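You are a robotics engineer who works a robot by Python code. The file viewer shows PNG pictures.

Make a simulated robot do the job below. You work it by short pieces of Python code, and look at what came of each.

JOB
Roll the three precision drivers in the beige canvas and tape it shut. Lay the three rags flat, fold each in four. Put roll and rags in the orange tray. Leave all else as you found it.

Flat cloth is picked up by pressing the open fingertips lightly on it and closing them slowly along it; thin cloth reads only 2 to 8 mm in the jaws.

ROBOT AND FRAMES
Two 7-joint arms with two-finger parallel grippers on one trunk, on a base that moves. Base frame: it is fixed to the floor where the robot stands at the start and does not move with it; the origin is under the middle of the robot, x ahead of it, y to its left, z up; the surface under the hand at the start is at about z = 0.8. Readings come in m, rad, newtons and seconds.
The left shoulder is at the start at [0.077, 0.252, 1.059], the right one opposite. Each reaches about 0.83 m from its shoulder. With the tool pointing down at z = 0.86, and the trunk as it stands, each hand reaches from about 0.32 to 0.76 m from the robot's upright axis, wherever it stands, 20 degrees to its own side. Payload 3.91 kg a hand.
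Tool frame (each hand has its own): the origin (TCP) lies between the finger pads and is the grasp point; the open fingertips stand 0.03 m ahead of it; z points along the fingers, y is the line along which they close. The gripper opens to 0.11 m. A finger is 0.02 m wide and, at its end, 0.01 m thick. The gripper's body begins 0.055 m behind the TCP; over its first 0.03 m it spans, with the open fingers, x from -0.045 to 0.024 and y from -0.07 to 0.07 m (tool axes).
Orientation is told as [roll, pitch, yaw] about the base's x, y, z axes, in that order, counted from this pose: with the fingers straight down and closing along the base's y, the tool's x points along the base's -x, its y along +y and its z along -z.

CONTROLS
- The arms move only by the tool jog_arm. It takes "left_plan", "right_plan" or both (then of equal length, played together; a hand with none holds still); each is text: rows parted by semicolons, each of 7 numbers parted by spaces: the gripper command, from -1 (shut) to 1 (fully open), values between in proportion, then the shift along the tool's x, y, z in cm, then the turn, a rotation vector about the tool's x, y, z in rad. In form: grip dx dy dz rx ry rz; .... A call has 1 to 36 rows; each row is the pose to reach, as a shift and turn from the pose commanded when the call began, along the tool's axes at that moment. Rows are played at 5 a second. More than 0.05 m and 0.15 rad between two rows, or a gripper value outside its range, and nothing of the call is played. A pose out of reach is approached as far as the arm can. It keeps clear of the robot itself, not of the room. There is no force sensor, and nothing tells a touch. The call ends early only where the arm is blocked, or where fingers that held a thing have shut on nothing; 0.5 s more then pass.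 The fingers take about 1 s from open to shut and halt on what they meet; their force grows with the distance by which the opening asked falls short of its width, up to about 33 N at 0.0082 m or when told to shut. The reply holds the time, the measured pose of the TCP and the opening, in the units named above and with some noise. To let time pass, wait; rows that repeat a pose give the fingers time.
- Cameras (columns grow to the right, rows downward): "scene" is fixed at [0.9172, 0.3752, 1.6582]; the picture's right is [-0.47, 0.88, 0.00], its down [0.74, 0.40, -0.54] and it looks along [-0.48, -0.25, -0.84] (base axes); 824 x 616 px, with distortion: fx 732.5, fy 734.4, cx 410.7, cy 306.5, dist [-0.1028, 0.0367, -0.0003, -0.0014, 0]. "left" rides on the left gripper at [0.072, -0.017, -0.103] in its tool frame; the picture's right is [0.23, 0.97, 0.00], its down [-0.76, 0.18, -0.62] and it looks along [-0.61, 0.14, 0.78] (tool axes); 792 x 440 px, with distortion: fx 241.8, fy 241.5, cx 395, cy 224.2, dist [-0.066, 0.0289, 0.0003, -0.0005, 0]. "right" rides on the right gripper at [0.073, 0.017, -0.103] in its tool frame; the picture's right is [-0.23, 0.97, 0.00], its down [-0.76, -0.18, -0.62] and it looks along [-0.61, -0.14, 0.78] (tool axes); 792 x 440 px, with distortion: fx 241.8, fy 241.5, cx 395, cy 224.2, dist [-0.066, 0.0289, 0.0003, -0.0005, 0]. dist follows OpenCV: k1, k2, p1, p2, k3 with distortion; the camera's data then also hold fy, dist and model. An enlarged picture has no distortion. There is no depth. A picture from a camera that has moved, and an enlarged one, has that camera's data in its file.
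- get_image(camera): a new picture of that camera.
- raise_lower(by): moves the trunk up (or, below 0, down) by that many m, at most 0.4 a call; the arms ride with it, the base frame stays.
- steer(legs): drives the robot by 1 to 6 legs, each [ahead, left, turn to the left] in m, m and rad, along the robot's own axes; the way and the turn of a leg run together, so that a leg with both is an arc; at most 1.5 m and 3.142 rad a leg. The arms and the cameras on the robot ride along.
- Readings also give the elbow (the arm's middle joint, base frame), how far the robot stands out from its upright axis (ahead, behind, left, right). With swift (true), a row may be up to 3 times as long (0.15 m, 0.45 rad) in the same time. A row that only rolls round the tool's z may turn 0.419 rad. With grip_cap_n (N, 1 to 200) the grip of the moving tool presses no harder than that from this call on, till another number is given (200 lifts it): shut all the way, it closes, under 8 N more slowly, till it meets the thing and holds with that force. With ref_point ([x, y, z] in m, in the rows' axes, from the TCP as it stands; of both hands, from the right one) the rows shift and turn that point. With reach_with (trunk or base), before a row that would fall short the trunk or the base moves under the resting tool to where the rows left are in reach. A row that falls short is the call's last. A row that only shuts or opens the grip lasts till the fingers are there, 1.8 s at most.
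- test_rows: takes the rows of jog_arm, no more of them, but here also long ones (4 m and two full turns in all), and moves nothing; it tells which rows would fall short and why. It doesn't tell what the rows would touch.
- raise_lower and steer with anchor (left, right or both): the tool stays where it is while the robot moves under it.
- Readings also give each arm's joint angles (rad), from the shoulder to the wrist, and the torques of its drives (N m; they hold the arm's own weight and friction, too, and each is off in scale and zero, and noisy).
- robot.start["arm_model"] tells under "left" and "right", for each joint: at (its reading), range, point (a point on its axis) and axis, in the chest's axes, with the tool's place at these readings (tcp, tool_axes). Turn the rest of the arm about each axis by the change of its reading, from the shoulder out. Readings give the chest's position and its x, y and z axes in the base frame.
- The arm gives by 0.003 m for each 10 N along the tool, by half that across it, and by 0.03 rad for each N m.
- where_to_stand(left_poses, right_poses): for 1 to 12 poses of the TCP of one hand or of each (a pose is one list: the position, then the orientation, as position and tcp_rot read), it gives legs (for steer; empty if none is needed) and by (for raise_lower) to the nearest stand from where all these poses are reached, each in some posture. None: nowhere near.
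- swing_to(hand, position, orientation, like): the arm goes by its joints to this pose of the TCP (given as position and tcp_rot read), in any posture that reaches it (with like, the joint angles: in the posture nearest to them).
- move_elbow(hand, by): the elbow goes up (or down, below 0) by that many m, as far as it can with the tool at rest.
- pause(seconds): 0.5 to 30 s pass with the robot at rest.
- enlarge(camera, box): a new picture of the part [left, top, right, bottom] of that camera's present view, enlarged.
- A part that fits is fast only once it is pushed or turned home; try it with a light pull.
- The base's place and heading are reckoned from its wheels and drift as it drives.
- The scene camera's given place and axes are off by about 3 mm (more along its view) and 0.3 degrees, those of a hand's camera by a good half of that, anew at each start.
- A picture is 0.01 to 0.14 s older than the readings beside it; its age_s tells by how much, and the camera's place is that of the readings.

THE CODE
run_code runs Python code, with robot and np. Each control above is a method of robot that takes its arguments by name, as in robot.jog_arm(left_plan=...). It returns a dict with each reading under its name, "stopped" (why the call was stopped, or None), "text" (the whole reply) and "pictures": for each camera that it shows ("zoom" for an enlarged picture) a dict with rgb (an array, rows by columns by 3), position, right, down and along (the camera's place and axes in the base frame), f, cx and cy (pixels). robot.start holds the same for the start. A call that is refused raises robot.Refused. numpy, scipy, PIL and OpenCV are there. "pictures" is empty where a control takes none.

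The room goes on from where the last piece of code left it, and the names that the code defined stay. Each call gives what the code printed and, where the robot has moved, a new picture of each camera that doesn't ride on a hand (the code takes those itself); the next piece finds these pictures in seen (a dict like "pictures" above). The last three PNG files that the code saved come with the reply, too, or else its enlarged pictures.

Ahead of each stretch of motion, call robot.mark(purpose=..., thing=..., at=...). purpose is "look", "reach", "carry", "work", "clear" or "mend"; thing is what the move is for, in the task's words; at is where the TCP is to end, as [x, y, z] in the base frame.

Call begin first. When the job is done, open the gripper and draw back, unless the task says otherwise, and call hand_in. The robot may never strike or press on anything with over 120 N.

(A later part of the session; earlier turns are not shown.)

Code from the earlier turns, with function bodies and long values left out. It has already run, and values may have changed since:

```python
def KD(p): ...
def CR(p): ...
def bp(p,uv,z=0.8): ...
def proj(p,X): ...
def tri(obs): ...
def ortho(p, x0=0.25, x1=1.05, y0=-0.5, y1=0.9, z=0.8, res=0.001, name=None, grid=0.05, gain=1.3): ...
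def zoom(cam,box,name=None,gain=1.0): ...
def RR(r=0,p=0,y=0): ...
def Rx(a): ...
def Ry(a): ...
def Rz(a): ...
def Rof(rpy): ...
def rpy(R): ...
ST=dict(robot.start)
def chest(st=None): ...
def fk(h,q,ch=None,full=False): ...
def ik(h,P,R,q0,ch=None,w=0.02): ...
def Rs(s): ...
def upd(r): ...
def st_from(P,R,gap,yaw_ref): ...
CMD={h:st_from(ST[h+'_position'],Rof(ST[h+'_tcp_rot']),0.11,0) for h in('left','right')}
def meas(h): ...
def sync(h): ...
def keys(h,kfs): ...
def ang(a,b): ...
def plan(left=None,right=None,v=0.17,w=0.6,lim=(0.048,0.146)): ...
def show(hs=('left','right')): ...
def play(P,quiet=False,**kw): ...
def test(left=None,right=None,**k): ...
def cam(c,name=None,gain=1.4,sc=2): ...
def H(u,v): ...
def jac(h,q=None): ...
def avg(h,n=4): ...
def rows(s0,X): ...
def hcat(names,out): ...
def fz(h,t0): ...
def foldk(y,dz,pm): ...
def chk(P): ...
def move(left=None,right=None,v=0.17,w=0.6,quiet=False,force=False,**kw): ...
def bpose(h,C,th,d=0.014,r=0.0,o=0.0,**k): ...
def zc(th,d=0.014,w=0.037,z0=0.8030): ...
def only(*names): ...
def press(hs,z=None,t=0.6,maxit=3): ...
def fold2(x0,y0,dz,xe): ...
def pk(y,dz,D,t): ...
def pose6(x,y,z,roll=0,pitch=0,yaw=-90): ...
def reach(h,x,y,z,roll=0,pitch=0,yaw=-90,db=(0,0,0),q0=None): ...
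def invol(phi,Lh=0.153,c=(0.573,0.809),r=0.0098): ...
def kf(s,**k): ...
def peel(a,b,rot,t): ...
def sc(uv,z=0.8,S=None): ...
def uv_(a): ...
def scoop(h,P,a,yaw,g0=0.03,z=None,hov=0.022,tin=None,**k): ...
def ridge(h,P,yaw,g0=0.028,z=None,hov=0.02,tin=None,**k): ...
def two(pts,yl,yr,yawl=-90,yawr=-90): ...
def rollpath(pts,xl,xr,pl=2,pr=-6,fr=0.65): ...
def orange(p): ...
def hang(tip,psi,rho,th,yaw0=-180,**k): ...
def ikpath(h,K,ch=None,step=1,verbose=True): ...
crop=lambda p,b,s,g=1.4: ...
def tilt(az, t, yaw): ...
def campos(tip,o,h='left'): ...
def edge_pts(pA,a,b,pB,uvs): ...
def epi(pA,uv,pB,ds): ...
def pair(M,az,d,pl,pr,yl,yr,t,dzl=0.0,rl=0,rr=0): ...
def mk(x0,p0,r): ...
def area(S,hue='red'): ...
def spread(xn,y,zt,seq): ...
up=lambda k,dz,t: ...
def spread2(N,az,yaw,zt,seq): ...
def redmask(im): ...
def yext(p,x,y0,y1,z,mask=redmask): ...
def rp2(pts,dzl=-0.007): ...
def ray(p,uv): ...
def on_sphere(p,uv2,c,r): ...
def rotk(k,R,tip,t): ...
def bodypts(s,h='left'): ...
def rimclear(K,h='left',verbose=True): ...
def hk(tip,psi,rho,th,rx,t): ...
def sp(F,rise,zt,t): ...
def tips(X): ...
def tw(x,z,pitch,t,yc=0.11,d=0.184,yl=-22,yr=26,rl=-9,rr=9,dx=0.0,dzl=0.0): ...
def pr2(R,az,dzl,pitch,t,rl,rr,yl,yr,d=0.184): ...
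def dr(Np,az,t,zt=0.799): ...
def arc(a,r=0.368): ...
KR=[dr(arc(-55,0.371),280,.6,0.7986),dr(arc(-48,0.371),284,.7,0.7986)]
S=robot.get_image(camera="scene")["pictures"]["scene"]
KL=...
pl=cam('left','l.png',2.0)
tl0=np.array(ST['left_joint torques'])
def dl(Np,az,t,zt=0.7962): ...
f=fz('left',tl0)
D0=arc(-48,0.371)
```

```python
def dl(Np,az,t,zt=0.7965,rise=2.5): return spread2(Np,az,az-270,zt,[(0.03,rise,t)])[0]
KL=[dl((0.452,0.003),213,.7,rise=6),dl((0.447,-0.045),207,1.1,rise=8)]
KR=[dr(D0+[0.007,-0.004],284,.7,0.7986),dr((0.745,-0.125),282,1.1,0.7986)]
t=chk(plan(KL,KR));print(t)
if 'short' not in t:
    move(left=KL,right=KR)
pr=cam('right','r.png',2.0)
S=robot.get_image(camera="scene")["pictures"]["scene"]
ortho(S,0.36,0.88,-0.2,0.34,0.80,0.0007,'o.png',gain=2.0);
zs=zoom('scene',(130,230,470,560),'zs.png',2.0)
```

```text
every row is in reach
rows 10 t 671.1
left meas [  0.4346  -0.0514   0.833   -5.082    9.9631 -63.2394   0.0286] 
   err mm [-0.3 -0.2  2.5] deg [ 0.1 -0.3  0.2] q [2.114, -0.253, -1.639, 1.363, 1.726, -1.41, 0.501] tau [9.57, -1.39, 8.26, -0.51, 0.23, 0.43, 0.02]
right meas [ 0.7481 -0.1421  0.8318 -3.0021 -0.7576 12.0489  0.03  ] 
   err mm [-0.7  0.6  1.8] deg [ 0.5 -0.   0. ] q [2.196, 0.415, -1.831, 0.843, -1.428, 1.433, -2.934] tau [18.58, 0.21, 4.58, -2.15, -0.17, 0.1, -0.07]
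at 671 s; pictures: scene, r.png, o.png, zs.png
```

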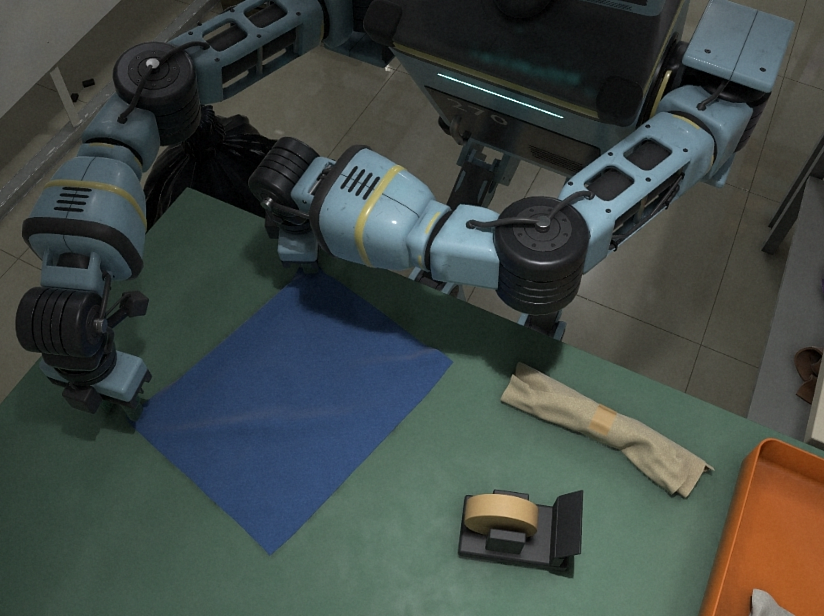

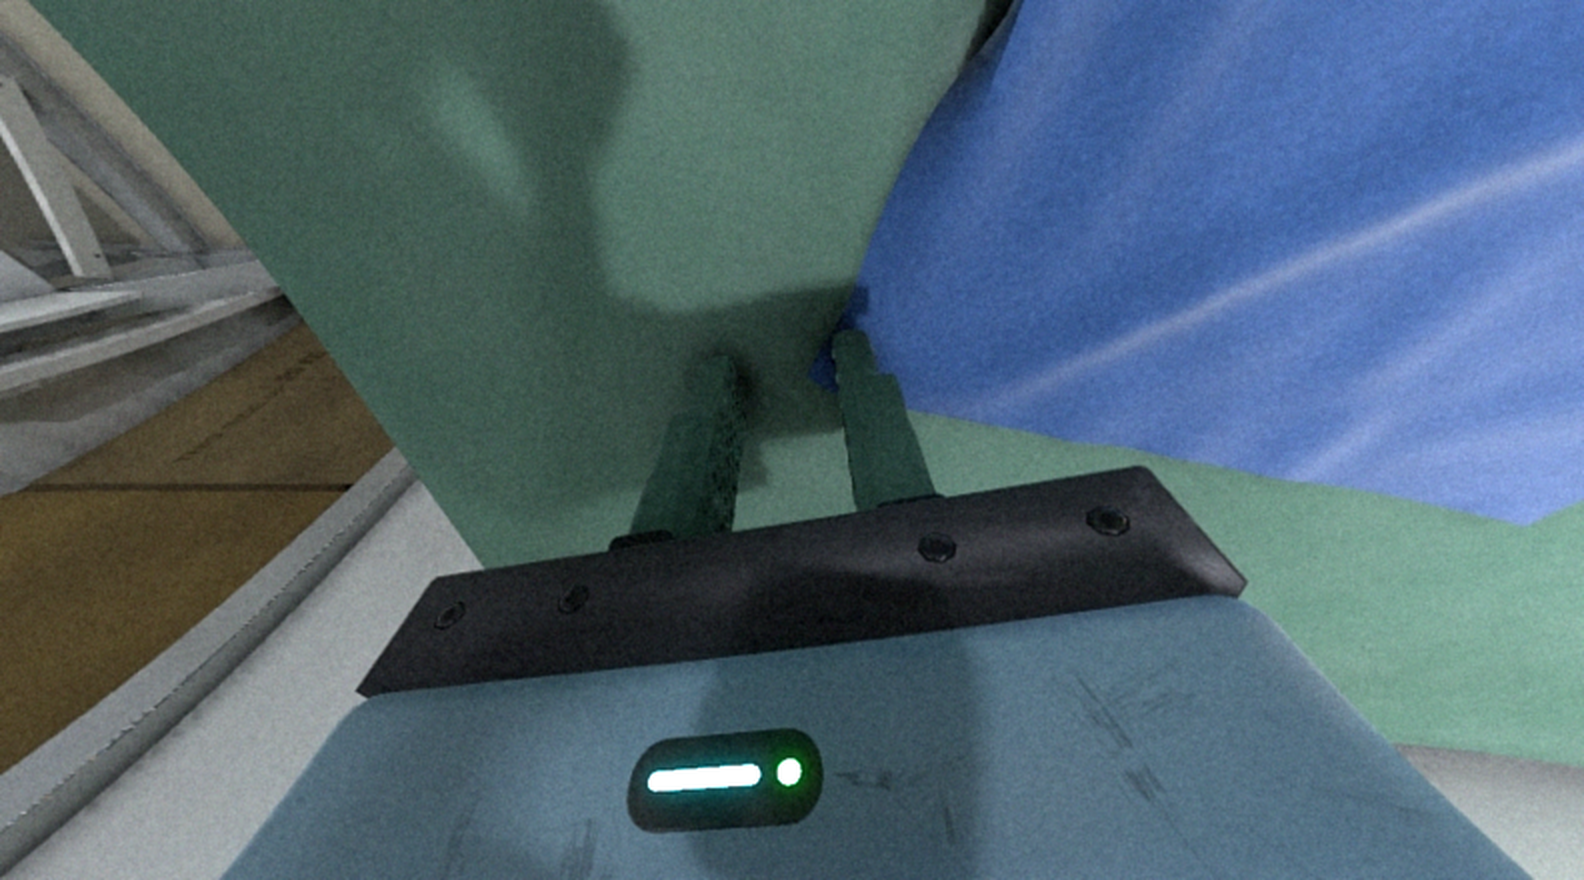

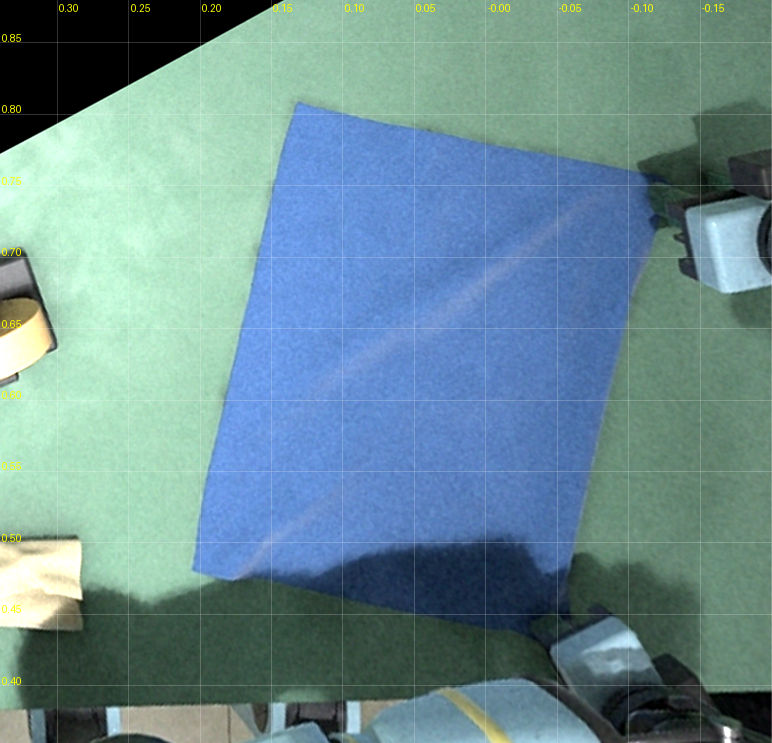

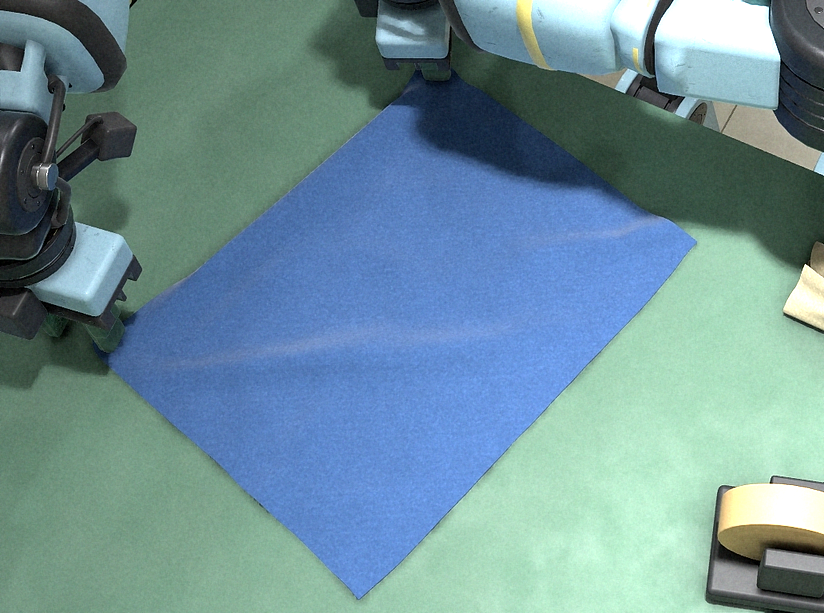

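```python
def lift(h,dz,t): 
    s=CMD[h];tp=s[:3]+0.03*Rs(s)[:,2];return dict(tip=list(tp+[0,0,dz]),t=t)
KL=[lift('left',0.025,.4),dict(tip=[0.54,0.07,0.865],roll=0,pitch=0,yaw=-85,g=0.042,t=1.4),dict(tip=[0.640,0.151,0.845],yaw=-102.5,t=1.4)]
KR=[lift('right',0.025,.4),dict(tip=[0.68,-0.11,0.86],roll=0,pitch=0,yaw=-45,g=0.042,t=1.4),dict(tip=[0.598,-0.068,0.847],yaw=-102.5,t=1.4)]
P=plan(KL,KR);t=chk(P);print(t)
print(np.round([np.linalg.norm(bodypts(a)[:,None]-bodypts(b)[None],axis=2).min() for a,b in zip(P['left'],P['right'])],3))
robot.mark(purpose="reach",thing="blue rag's middle line, for the first fold",at=[0.640,0.151,0.826])
if 'short' not in t: move(left=KL,right=KR)
pl=cam('left','l.png',1.8);pr=cam('right','r.png',2.0)
S=robot.get_image(camera="scene")["pictures"]["scene"]
ortho(S,0.36,0.88,-0.2,0.34,0.80,0.0007,'o.png',gain=2.0);
```

```text
every row is in reach
[0.175 0.175 0.175 0.174 0.17  0.164 0.155 0.143 0.131 0.121 0.113 0.107 0.103 0.099 0.096 0.093 0.093 0.094 0.097 0.101 0.104 0.106]
rows 21 t 675.8
left meas [   0.6399    0.1503    0.8752   -0.0867    0.1369 -102.6743    0.0406] 
   err mm [-0.1 -0.7  0.2] deg [-0.1  0.1 -0.2] q [2.203, 0.159, -1.627, 1.246, 1.644, -1.546, -0.709] tau [14.13, 0.78, 9.11, -0.74, 0.01, 0.04, 0.11]
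right meas [   0.5972   -0.0685    0.8768    0.0992   -0.081  -102.6742    0.043 ] 
   err mm [-0.8 -0.5 -0.2] deg [ 0.1 -0.1 -0.2] q [2.461, 0.67, -1.963, 1.73, -1.353, 1.344, -0.361] tau [16.98, -2.17, 8.09, -2.77, 0.12, -0.04, -0.13]
at 676 s; pictures: scene, l.png, r.png, o.png
```

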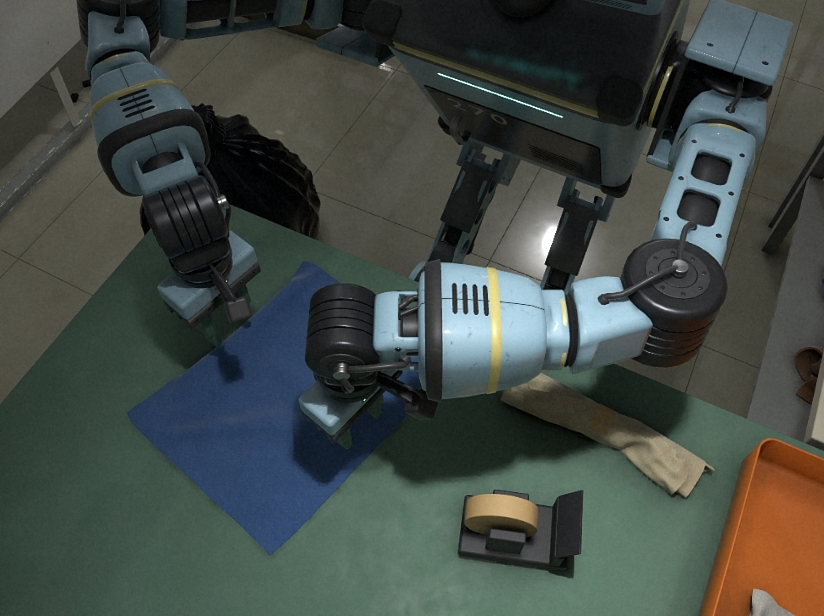

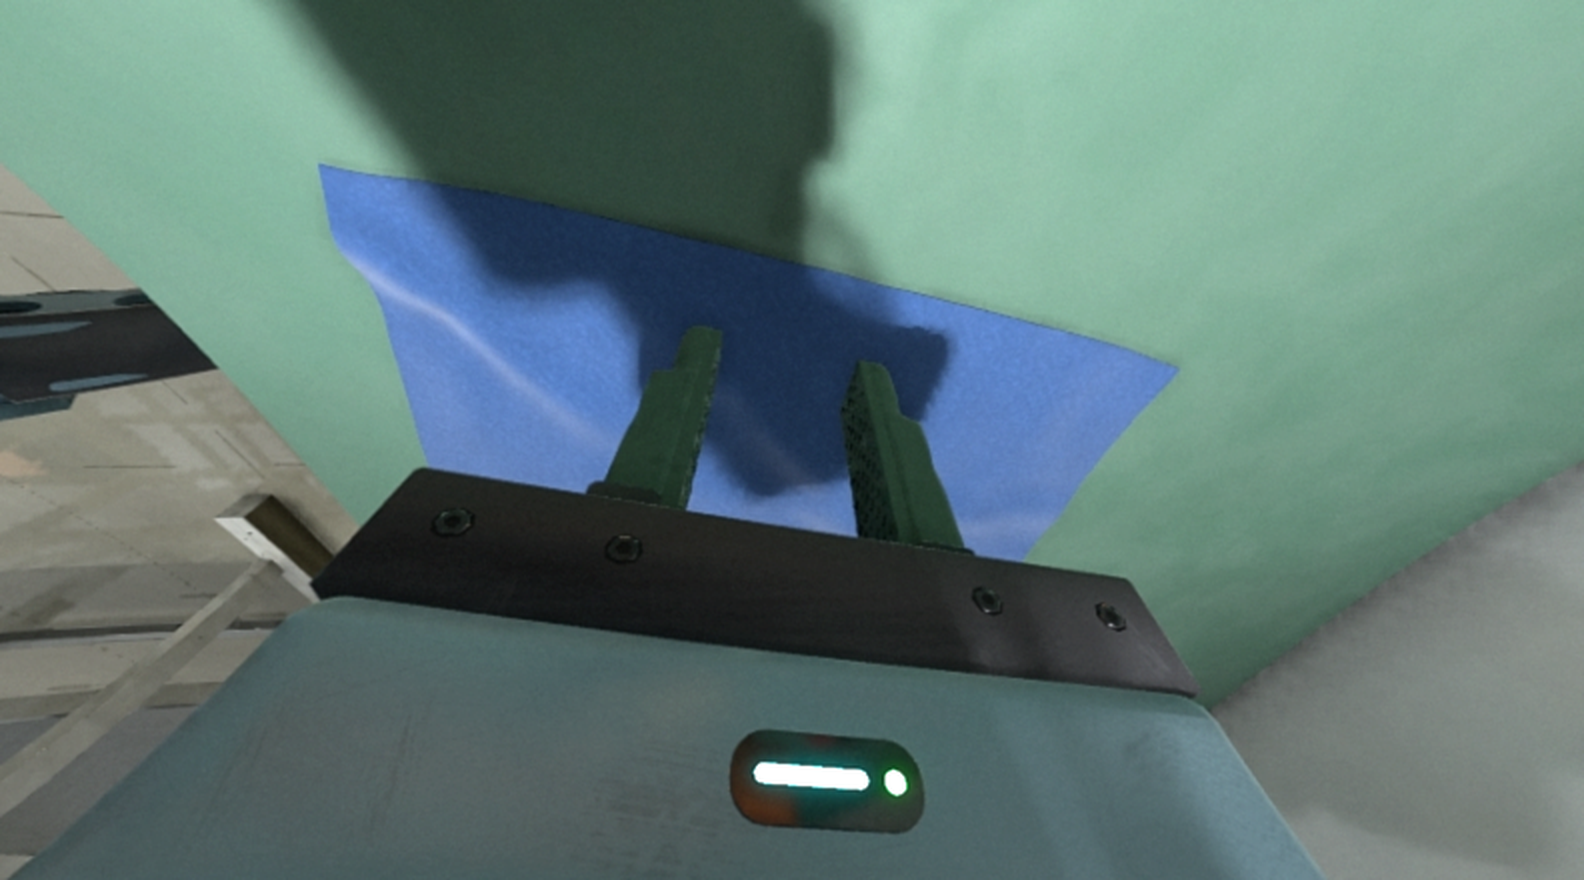

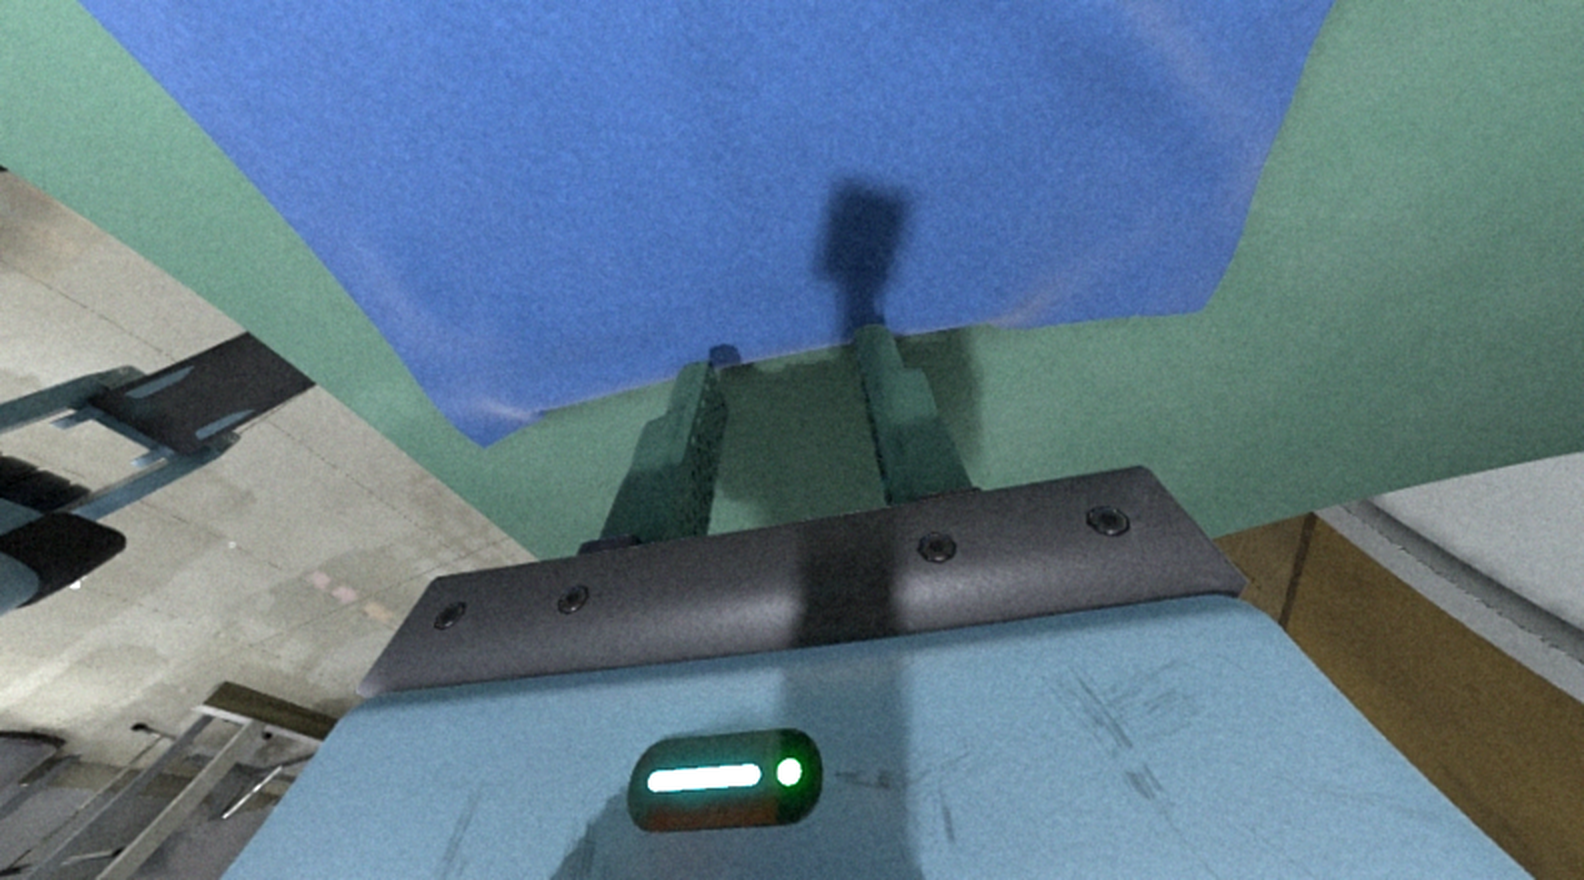

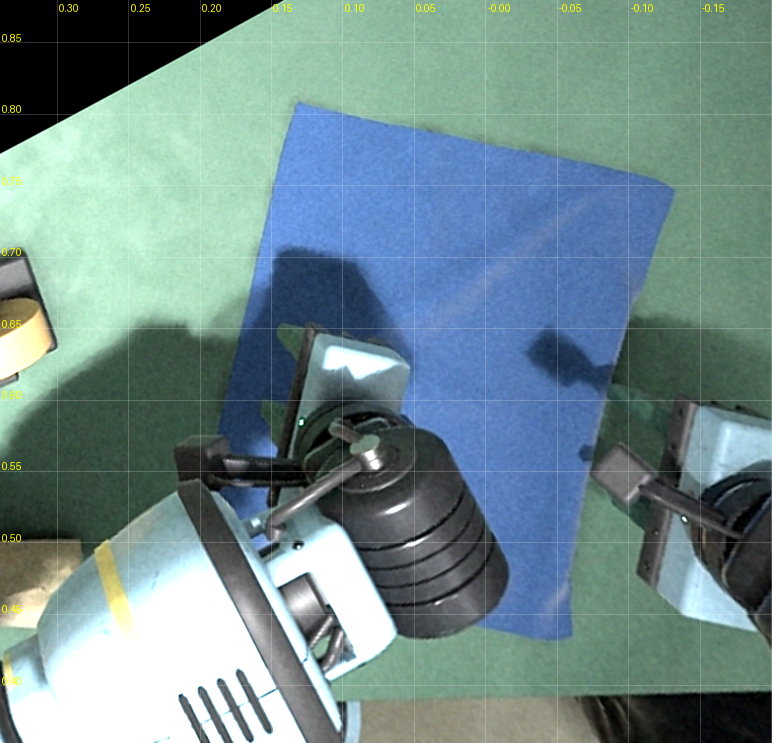

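```python
Bl=bp(pl,H(319,164),0.799);Cl=bp(pl,H(1179,369),0.799);print('left cam B,C',Bl,Cl,np.linalg.norm(Bl-Cl),(Bl+Cl)/2)
Ar=bp(pr,H(485,447),0.802);Dr=bp(pr,H(1203,312),0.802);print('right cam A,D',Ar,Dr,np.linalg.norm(Ar-Dr),(Ar+Dr)/2, bp(pr,H(790,353),0.808))
print('left edge mid',bp(pl,H(790,261),0.799))
zr=zoom('right',(220,130,640,250),'zr.png',2.0)
```

```text
left cam B,C [0.4838 0.2013 0.799 ] [0.8085 0.1277 0.799 ] 0.3329335196556461 [0.6462 0.1645 0.799 ]
right cam A,D [ 0.4367 -0.0641  0.802 ] [ 0.7454 -0.1379  0.802 ] 0.31732546666735306 [ 0.5911 -0.101   0.802 ] [ 0.5907 -0.0812  0.808 ]
left edge mid [0.6402 0.1697 0.799 ]
at 676 s; pictures: zr.png
```

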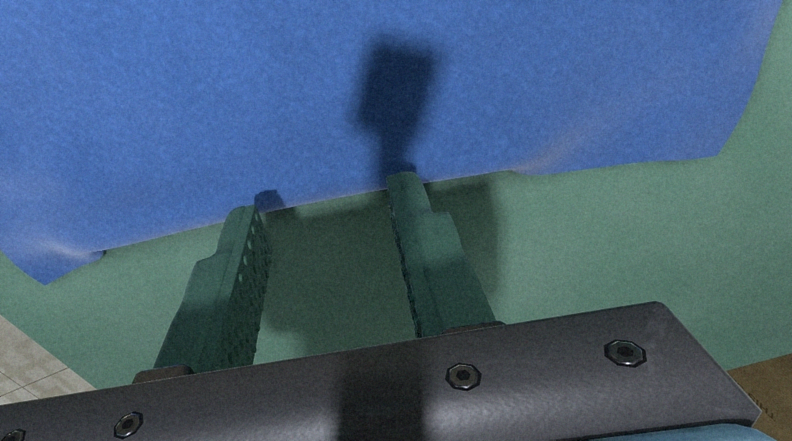

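```python
tl0=np.array(ST['left_joint torques'])
move(left=[dict(tip=[0.6422,0.147,0.81],t=.4),dict(tip=[0.6422,0.147,0.7962],t=.5)])
f=fz('left',tl0);print(f)
if 1<f<9:
    robot.mark(purpose="work",thing="blue rag, slide it so its rolled rim lies flat",at=[0.648,0.197,0.826])
    move(left=[dict(tip=[0.648,0.197,0.7965],t=1.0)],right=[dict(tip=[0.601,-0.04,0.847],t=1.0)])
pr=cam('right','r.png',2.0)
S=robot.get_image(camera="scene")["pictures"]["scene"]
ortho(S,0.36,0.88,-0.2,0.34,0.80,0.0007,'o.png',gain=2.0);
```

```text
rows 5 t 677.1
left meas [   0.6418    0.146     0.828     0.0251    0.1118 -102.674     0.0406] 
   err mm [-0.4 -1.   1.8] deg [ 0.   0.1 -0.2] q [2.124, 0.138, -1.651, 1.218, 1.581, -1.485, -0.714] tau [12.24, -0.91, 7.47, -0.9, 0.02, 0.13, 0.01]
4.177129159875738
rows 5 t 678.6
left meas [   0.648     0.1951    0.828    -0.0867    0.1369 -102.6743    0.0406] 
   err mm [ 0.  -1.9  1.5] deg [-0.1  0.1 -0.2] q [2.128, 0.264, -1.662, 1.299, 1.585, -1.477, -0.759] tau [12.46, 0.81, 7.38, -0.79, -0.08, -0.18, 0.04]
right meas [   0.6003   -0.0406    0.8767    0.1986   -0.1619 -102.6173    0.043 ] 
   err mm [-0.7 -0.6 -0.3] deg [ 0.2 -0.2 -0.1] q [2.442, 0.599, -1.946, 1.696, -1.347, 1.34, -0.323] tau [17.33, -1.55, 8.21, -2.76, 0.16, 0.04, -0.15]
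at 679 s; pictures: scene, r.png, o.png
```

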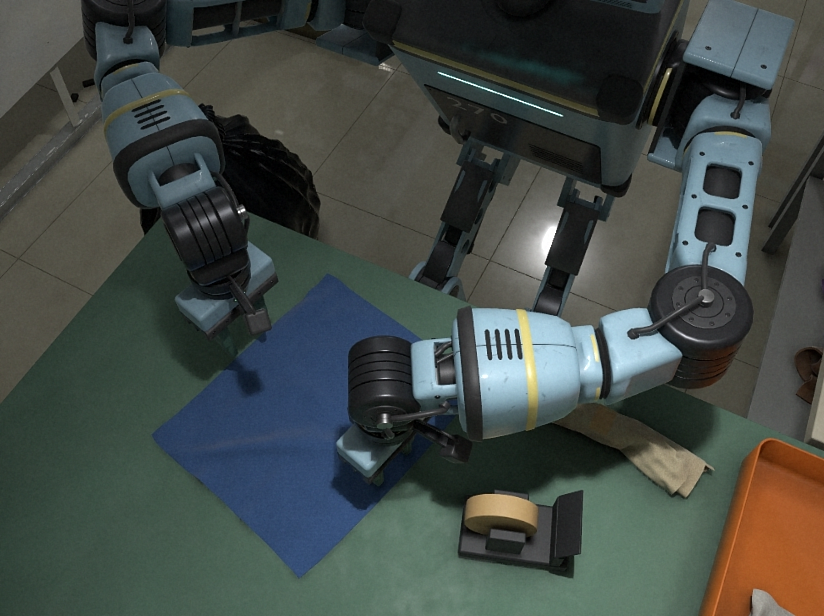

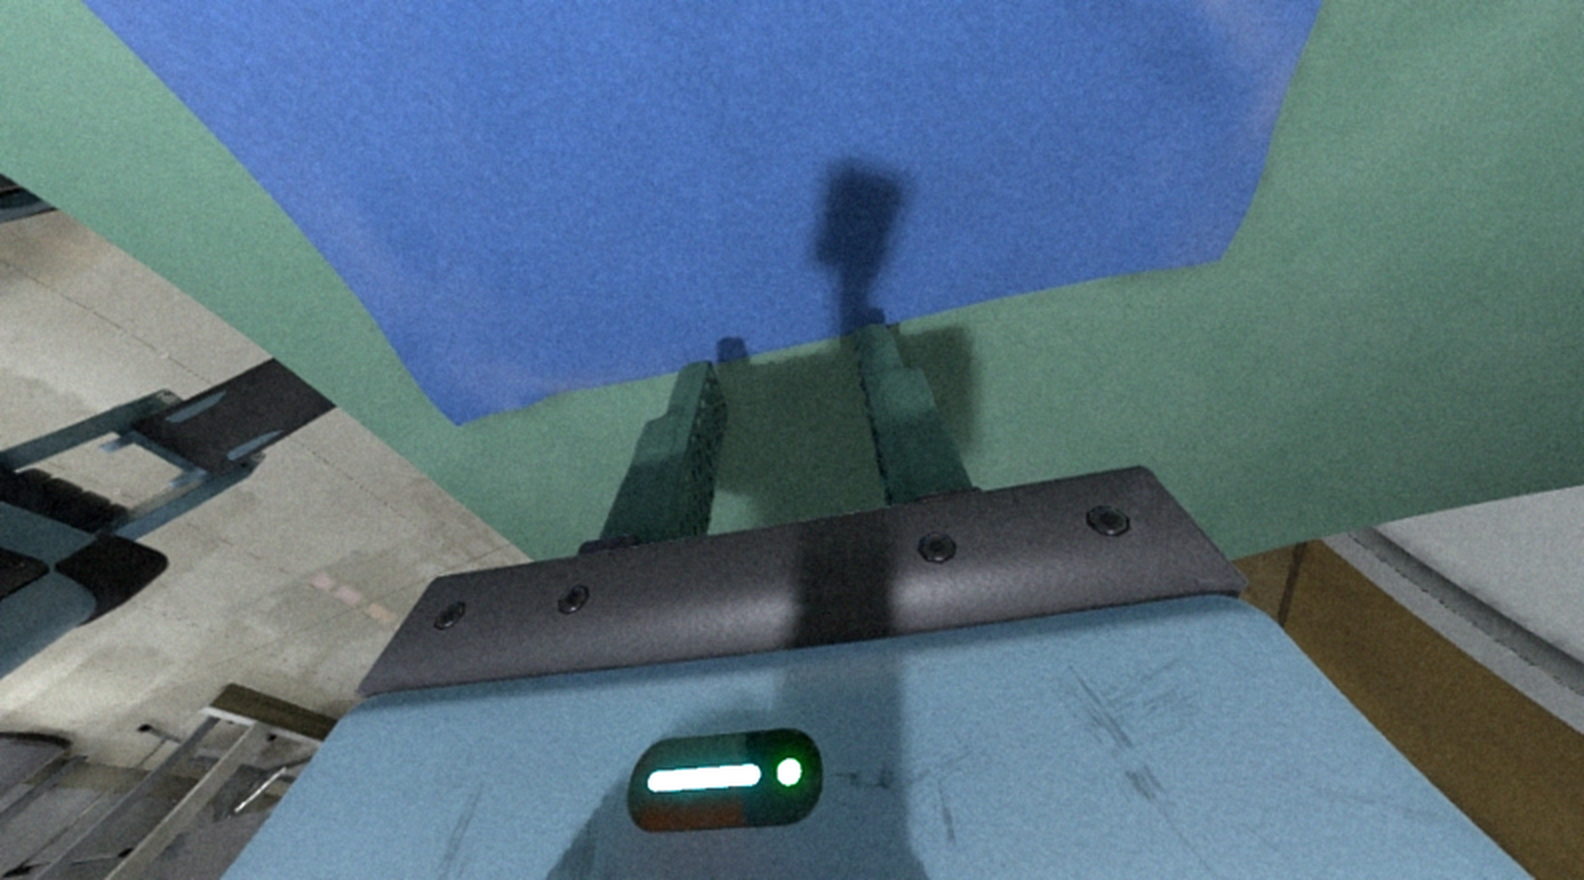

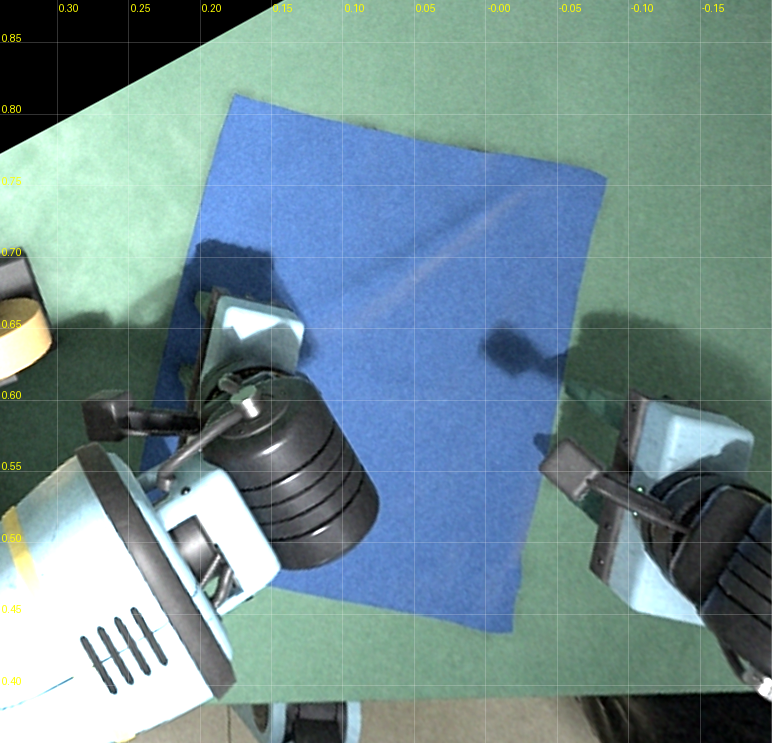

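```python
Ar=bp(pr,H(459,425),0.801);Dr=bp(pr,H(1222,259),0.801);Mr=(Ar+Dr)/2;u=(Dr-Ar)/np.linalg.norm(Dr-Ar);v=np.array([-u[1],u[0],0])
PR=Mr+0.018*v;print(Ar,Dr,np.linalg.norm(Ar-Dr),Mr,PR,np.degrees(np.arctan2(u[1],u[0])),bp(pr,H(790,348),0.801))
robot.mark(purpose="reach",thing="blue rag's middle line, for the first fold",at=[float(PR[0]),float(PR[1]),0.828])
move(left=[dict(tip=[0.648,0.197,0.812],t=.6)],right=[dict(tip=[PR[0],PR[1],0.814],t=.6)])
robot.pause(seconds=1.5)
pl=cam('left','l.png',1.8);pr=cam('right','r.png',2.0)
tl0=np.array(ST['left_joint torques']);t0=np.array(ST['right_joint torques'])
```

```text
[ 0.4378 -0.0223  0.801 ] [ 0.7543 -0.0905  0.801 ] 0.32379926084384114 [ 0.5961 -0.0564  0.801 ] [ 0.5999 -0.0388  0.801 ] -12.159763190549 [ 0.5932 -0.0548  0.801 ]
rows 3 t 679.5
left meas [   0.648     0.1963    0.8416   -0.0867    0.1369 -102.6743    0.0406] 
   err mm [ 0.  -0.7 -0.4] deg [-0.1  0.1 -0.2] q [2.145, 0.269, -1.646, 1.307, 1.595, -1.501, -0.756] tau [14.11, -0.59, 9.34, -1.01, 0.08, -0.02, 0.05]
right meas [   0.5995   -0.0387    0.8434    0.1986   -0.1619 -102.6173    0.043 ] 
   err mm [-0.4  0.1 -0.6] deg [ 0.2 -0.2 -0.1] q [2.384, 0.59, -1.965, 1.698, -1.398, 1.292, -0.305] tau [17.53, -1.08, 7.93, -2.04, 0.03, -0.03, -0.08]
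at 681 s; pictures: scene, l.png, r.png
```

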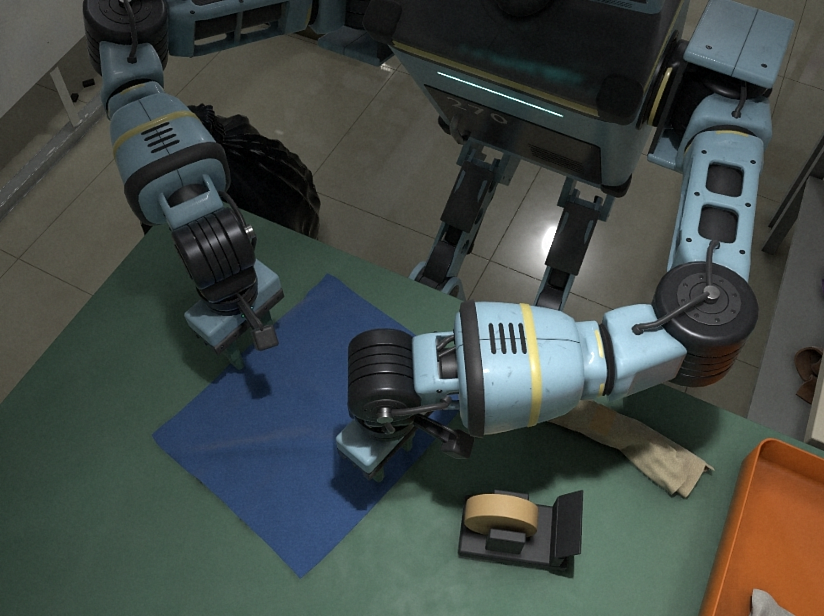

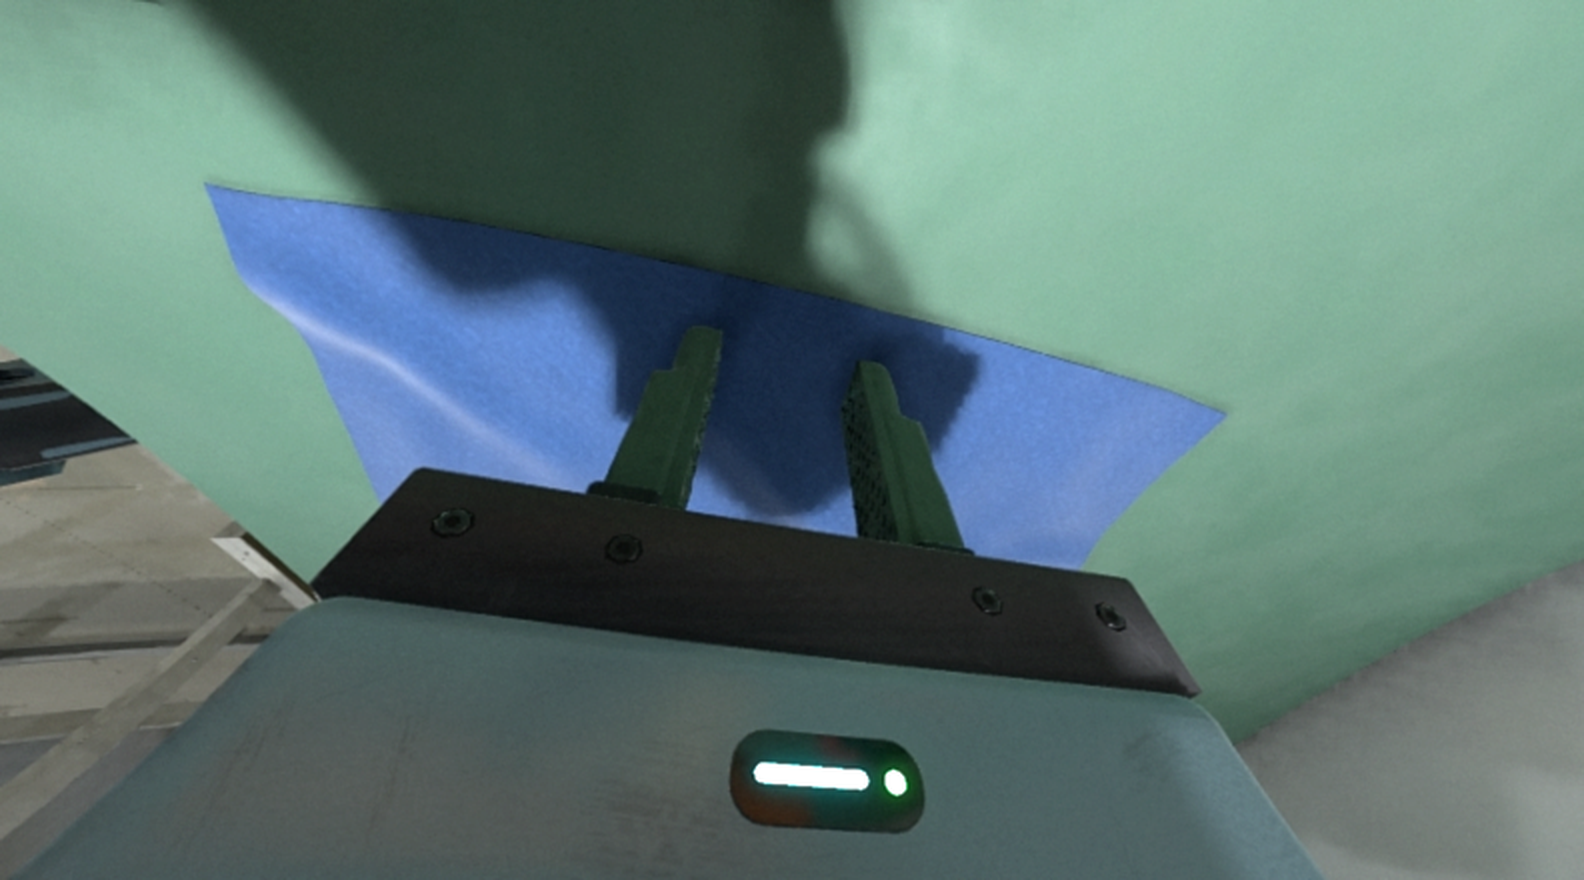

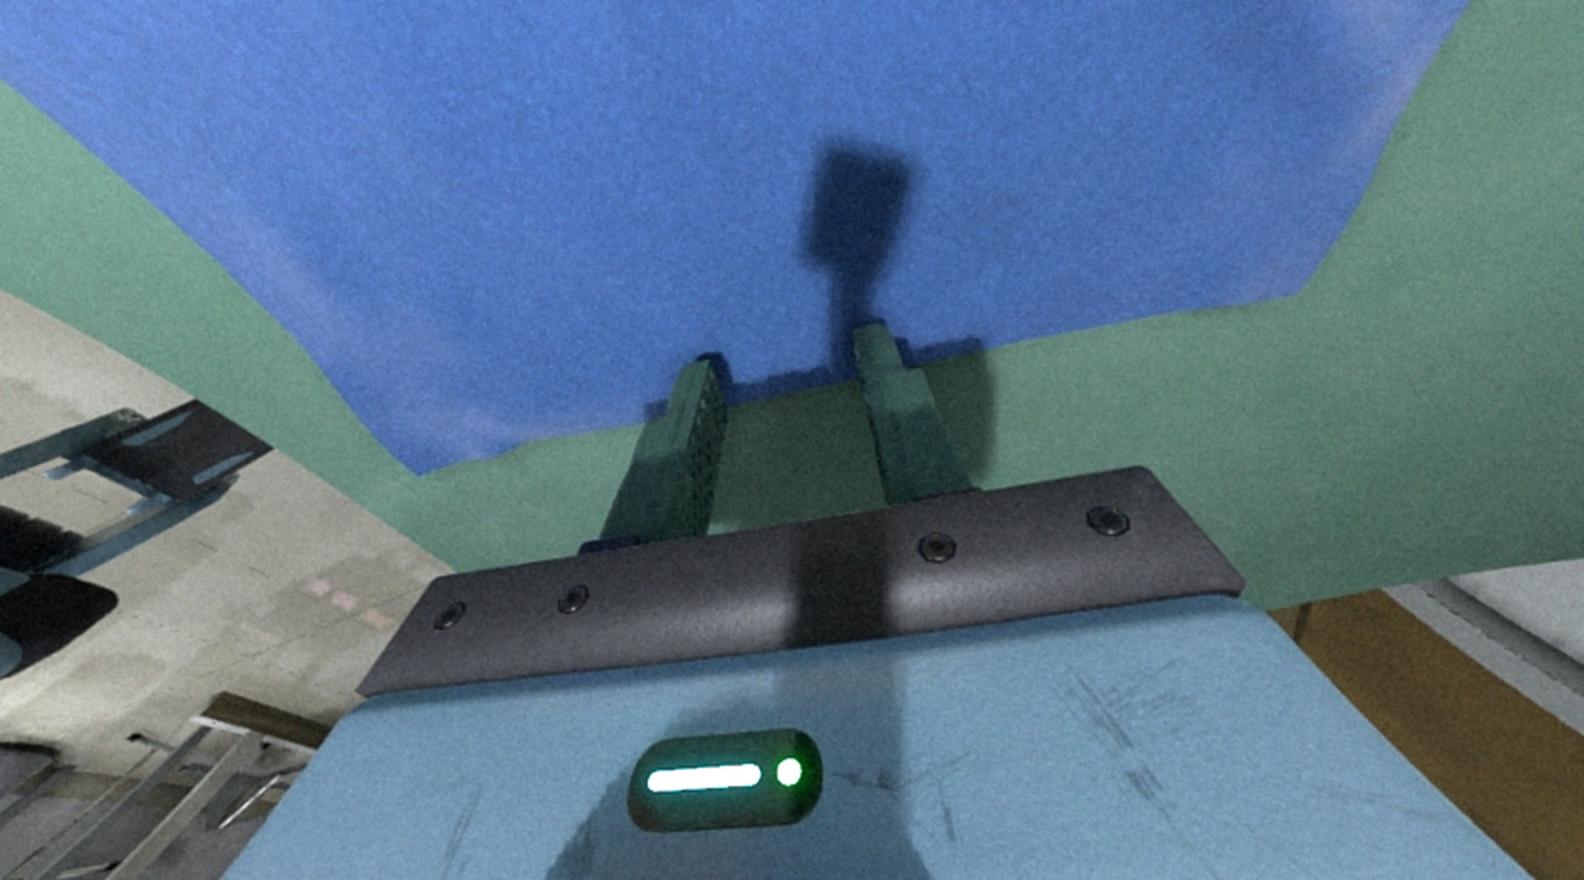

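```python
print(CMD)
p=robot.get_image(camera='scene')['pictures']['scene']
from PIL import Image
Image.fromarray(p['rgb']).resize((1648,1232)).save('s.png')
cam('left','l.png',1.0,2); cam('right','r.png',1.0,2)
```

```text
{'left': array([   0.648,    0.197,    0.842,    0.   ,    0.   , -102.5  ,    0.042]), 'right': array([   0.5999,   -0.0388,    0.844 ,    0.    ,    0.    , -102.5   ,    0.042 ])}
at 681 s; pictures: s.png, l.png, r.png
```

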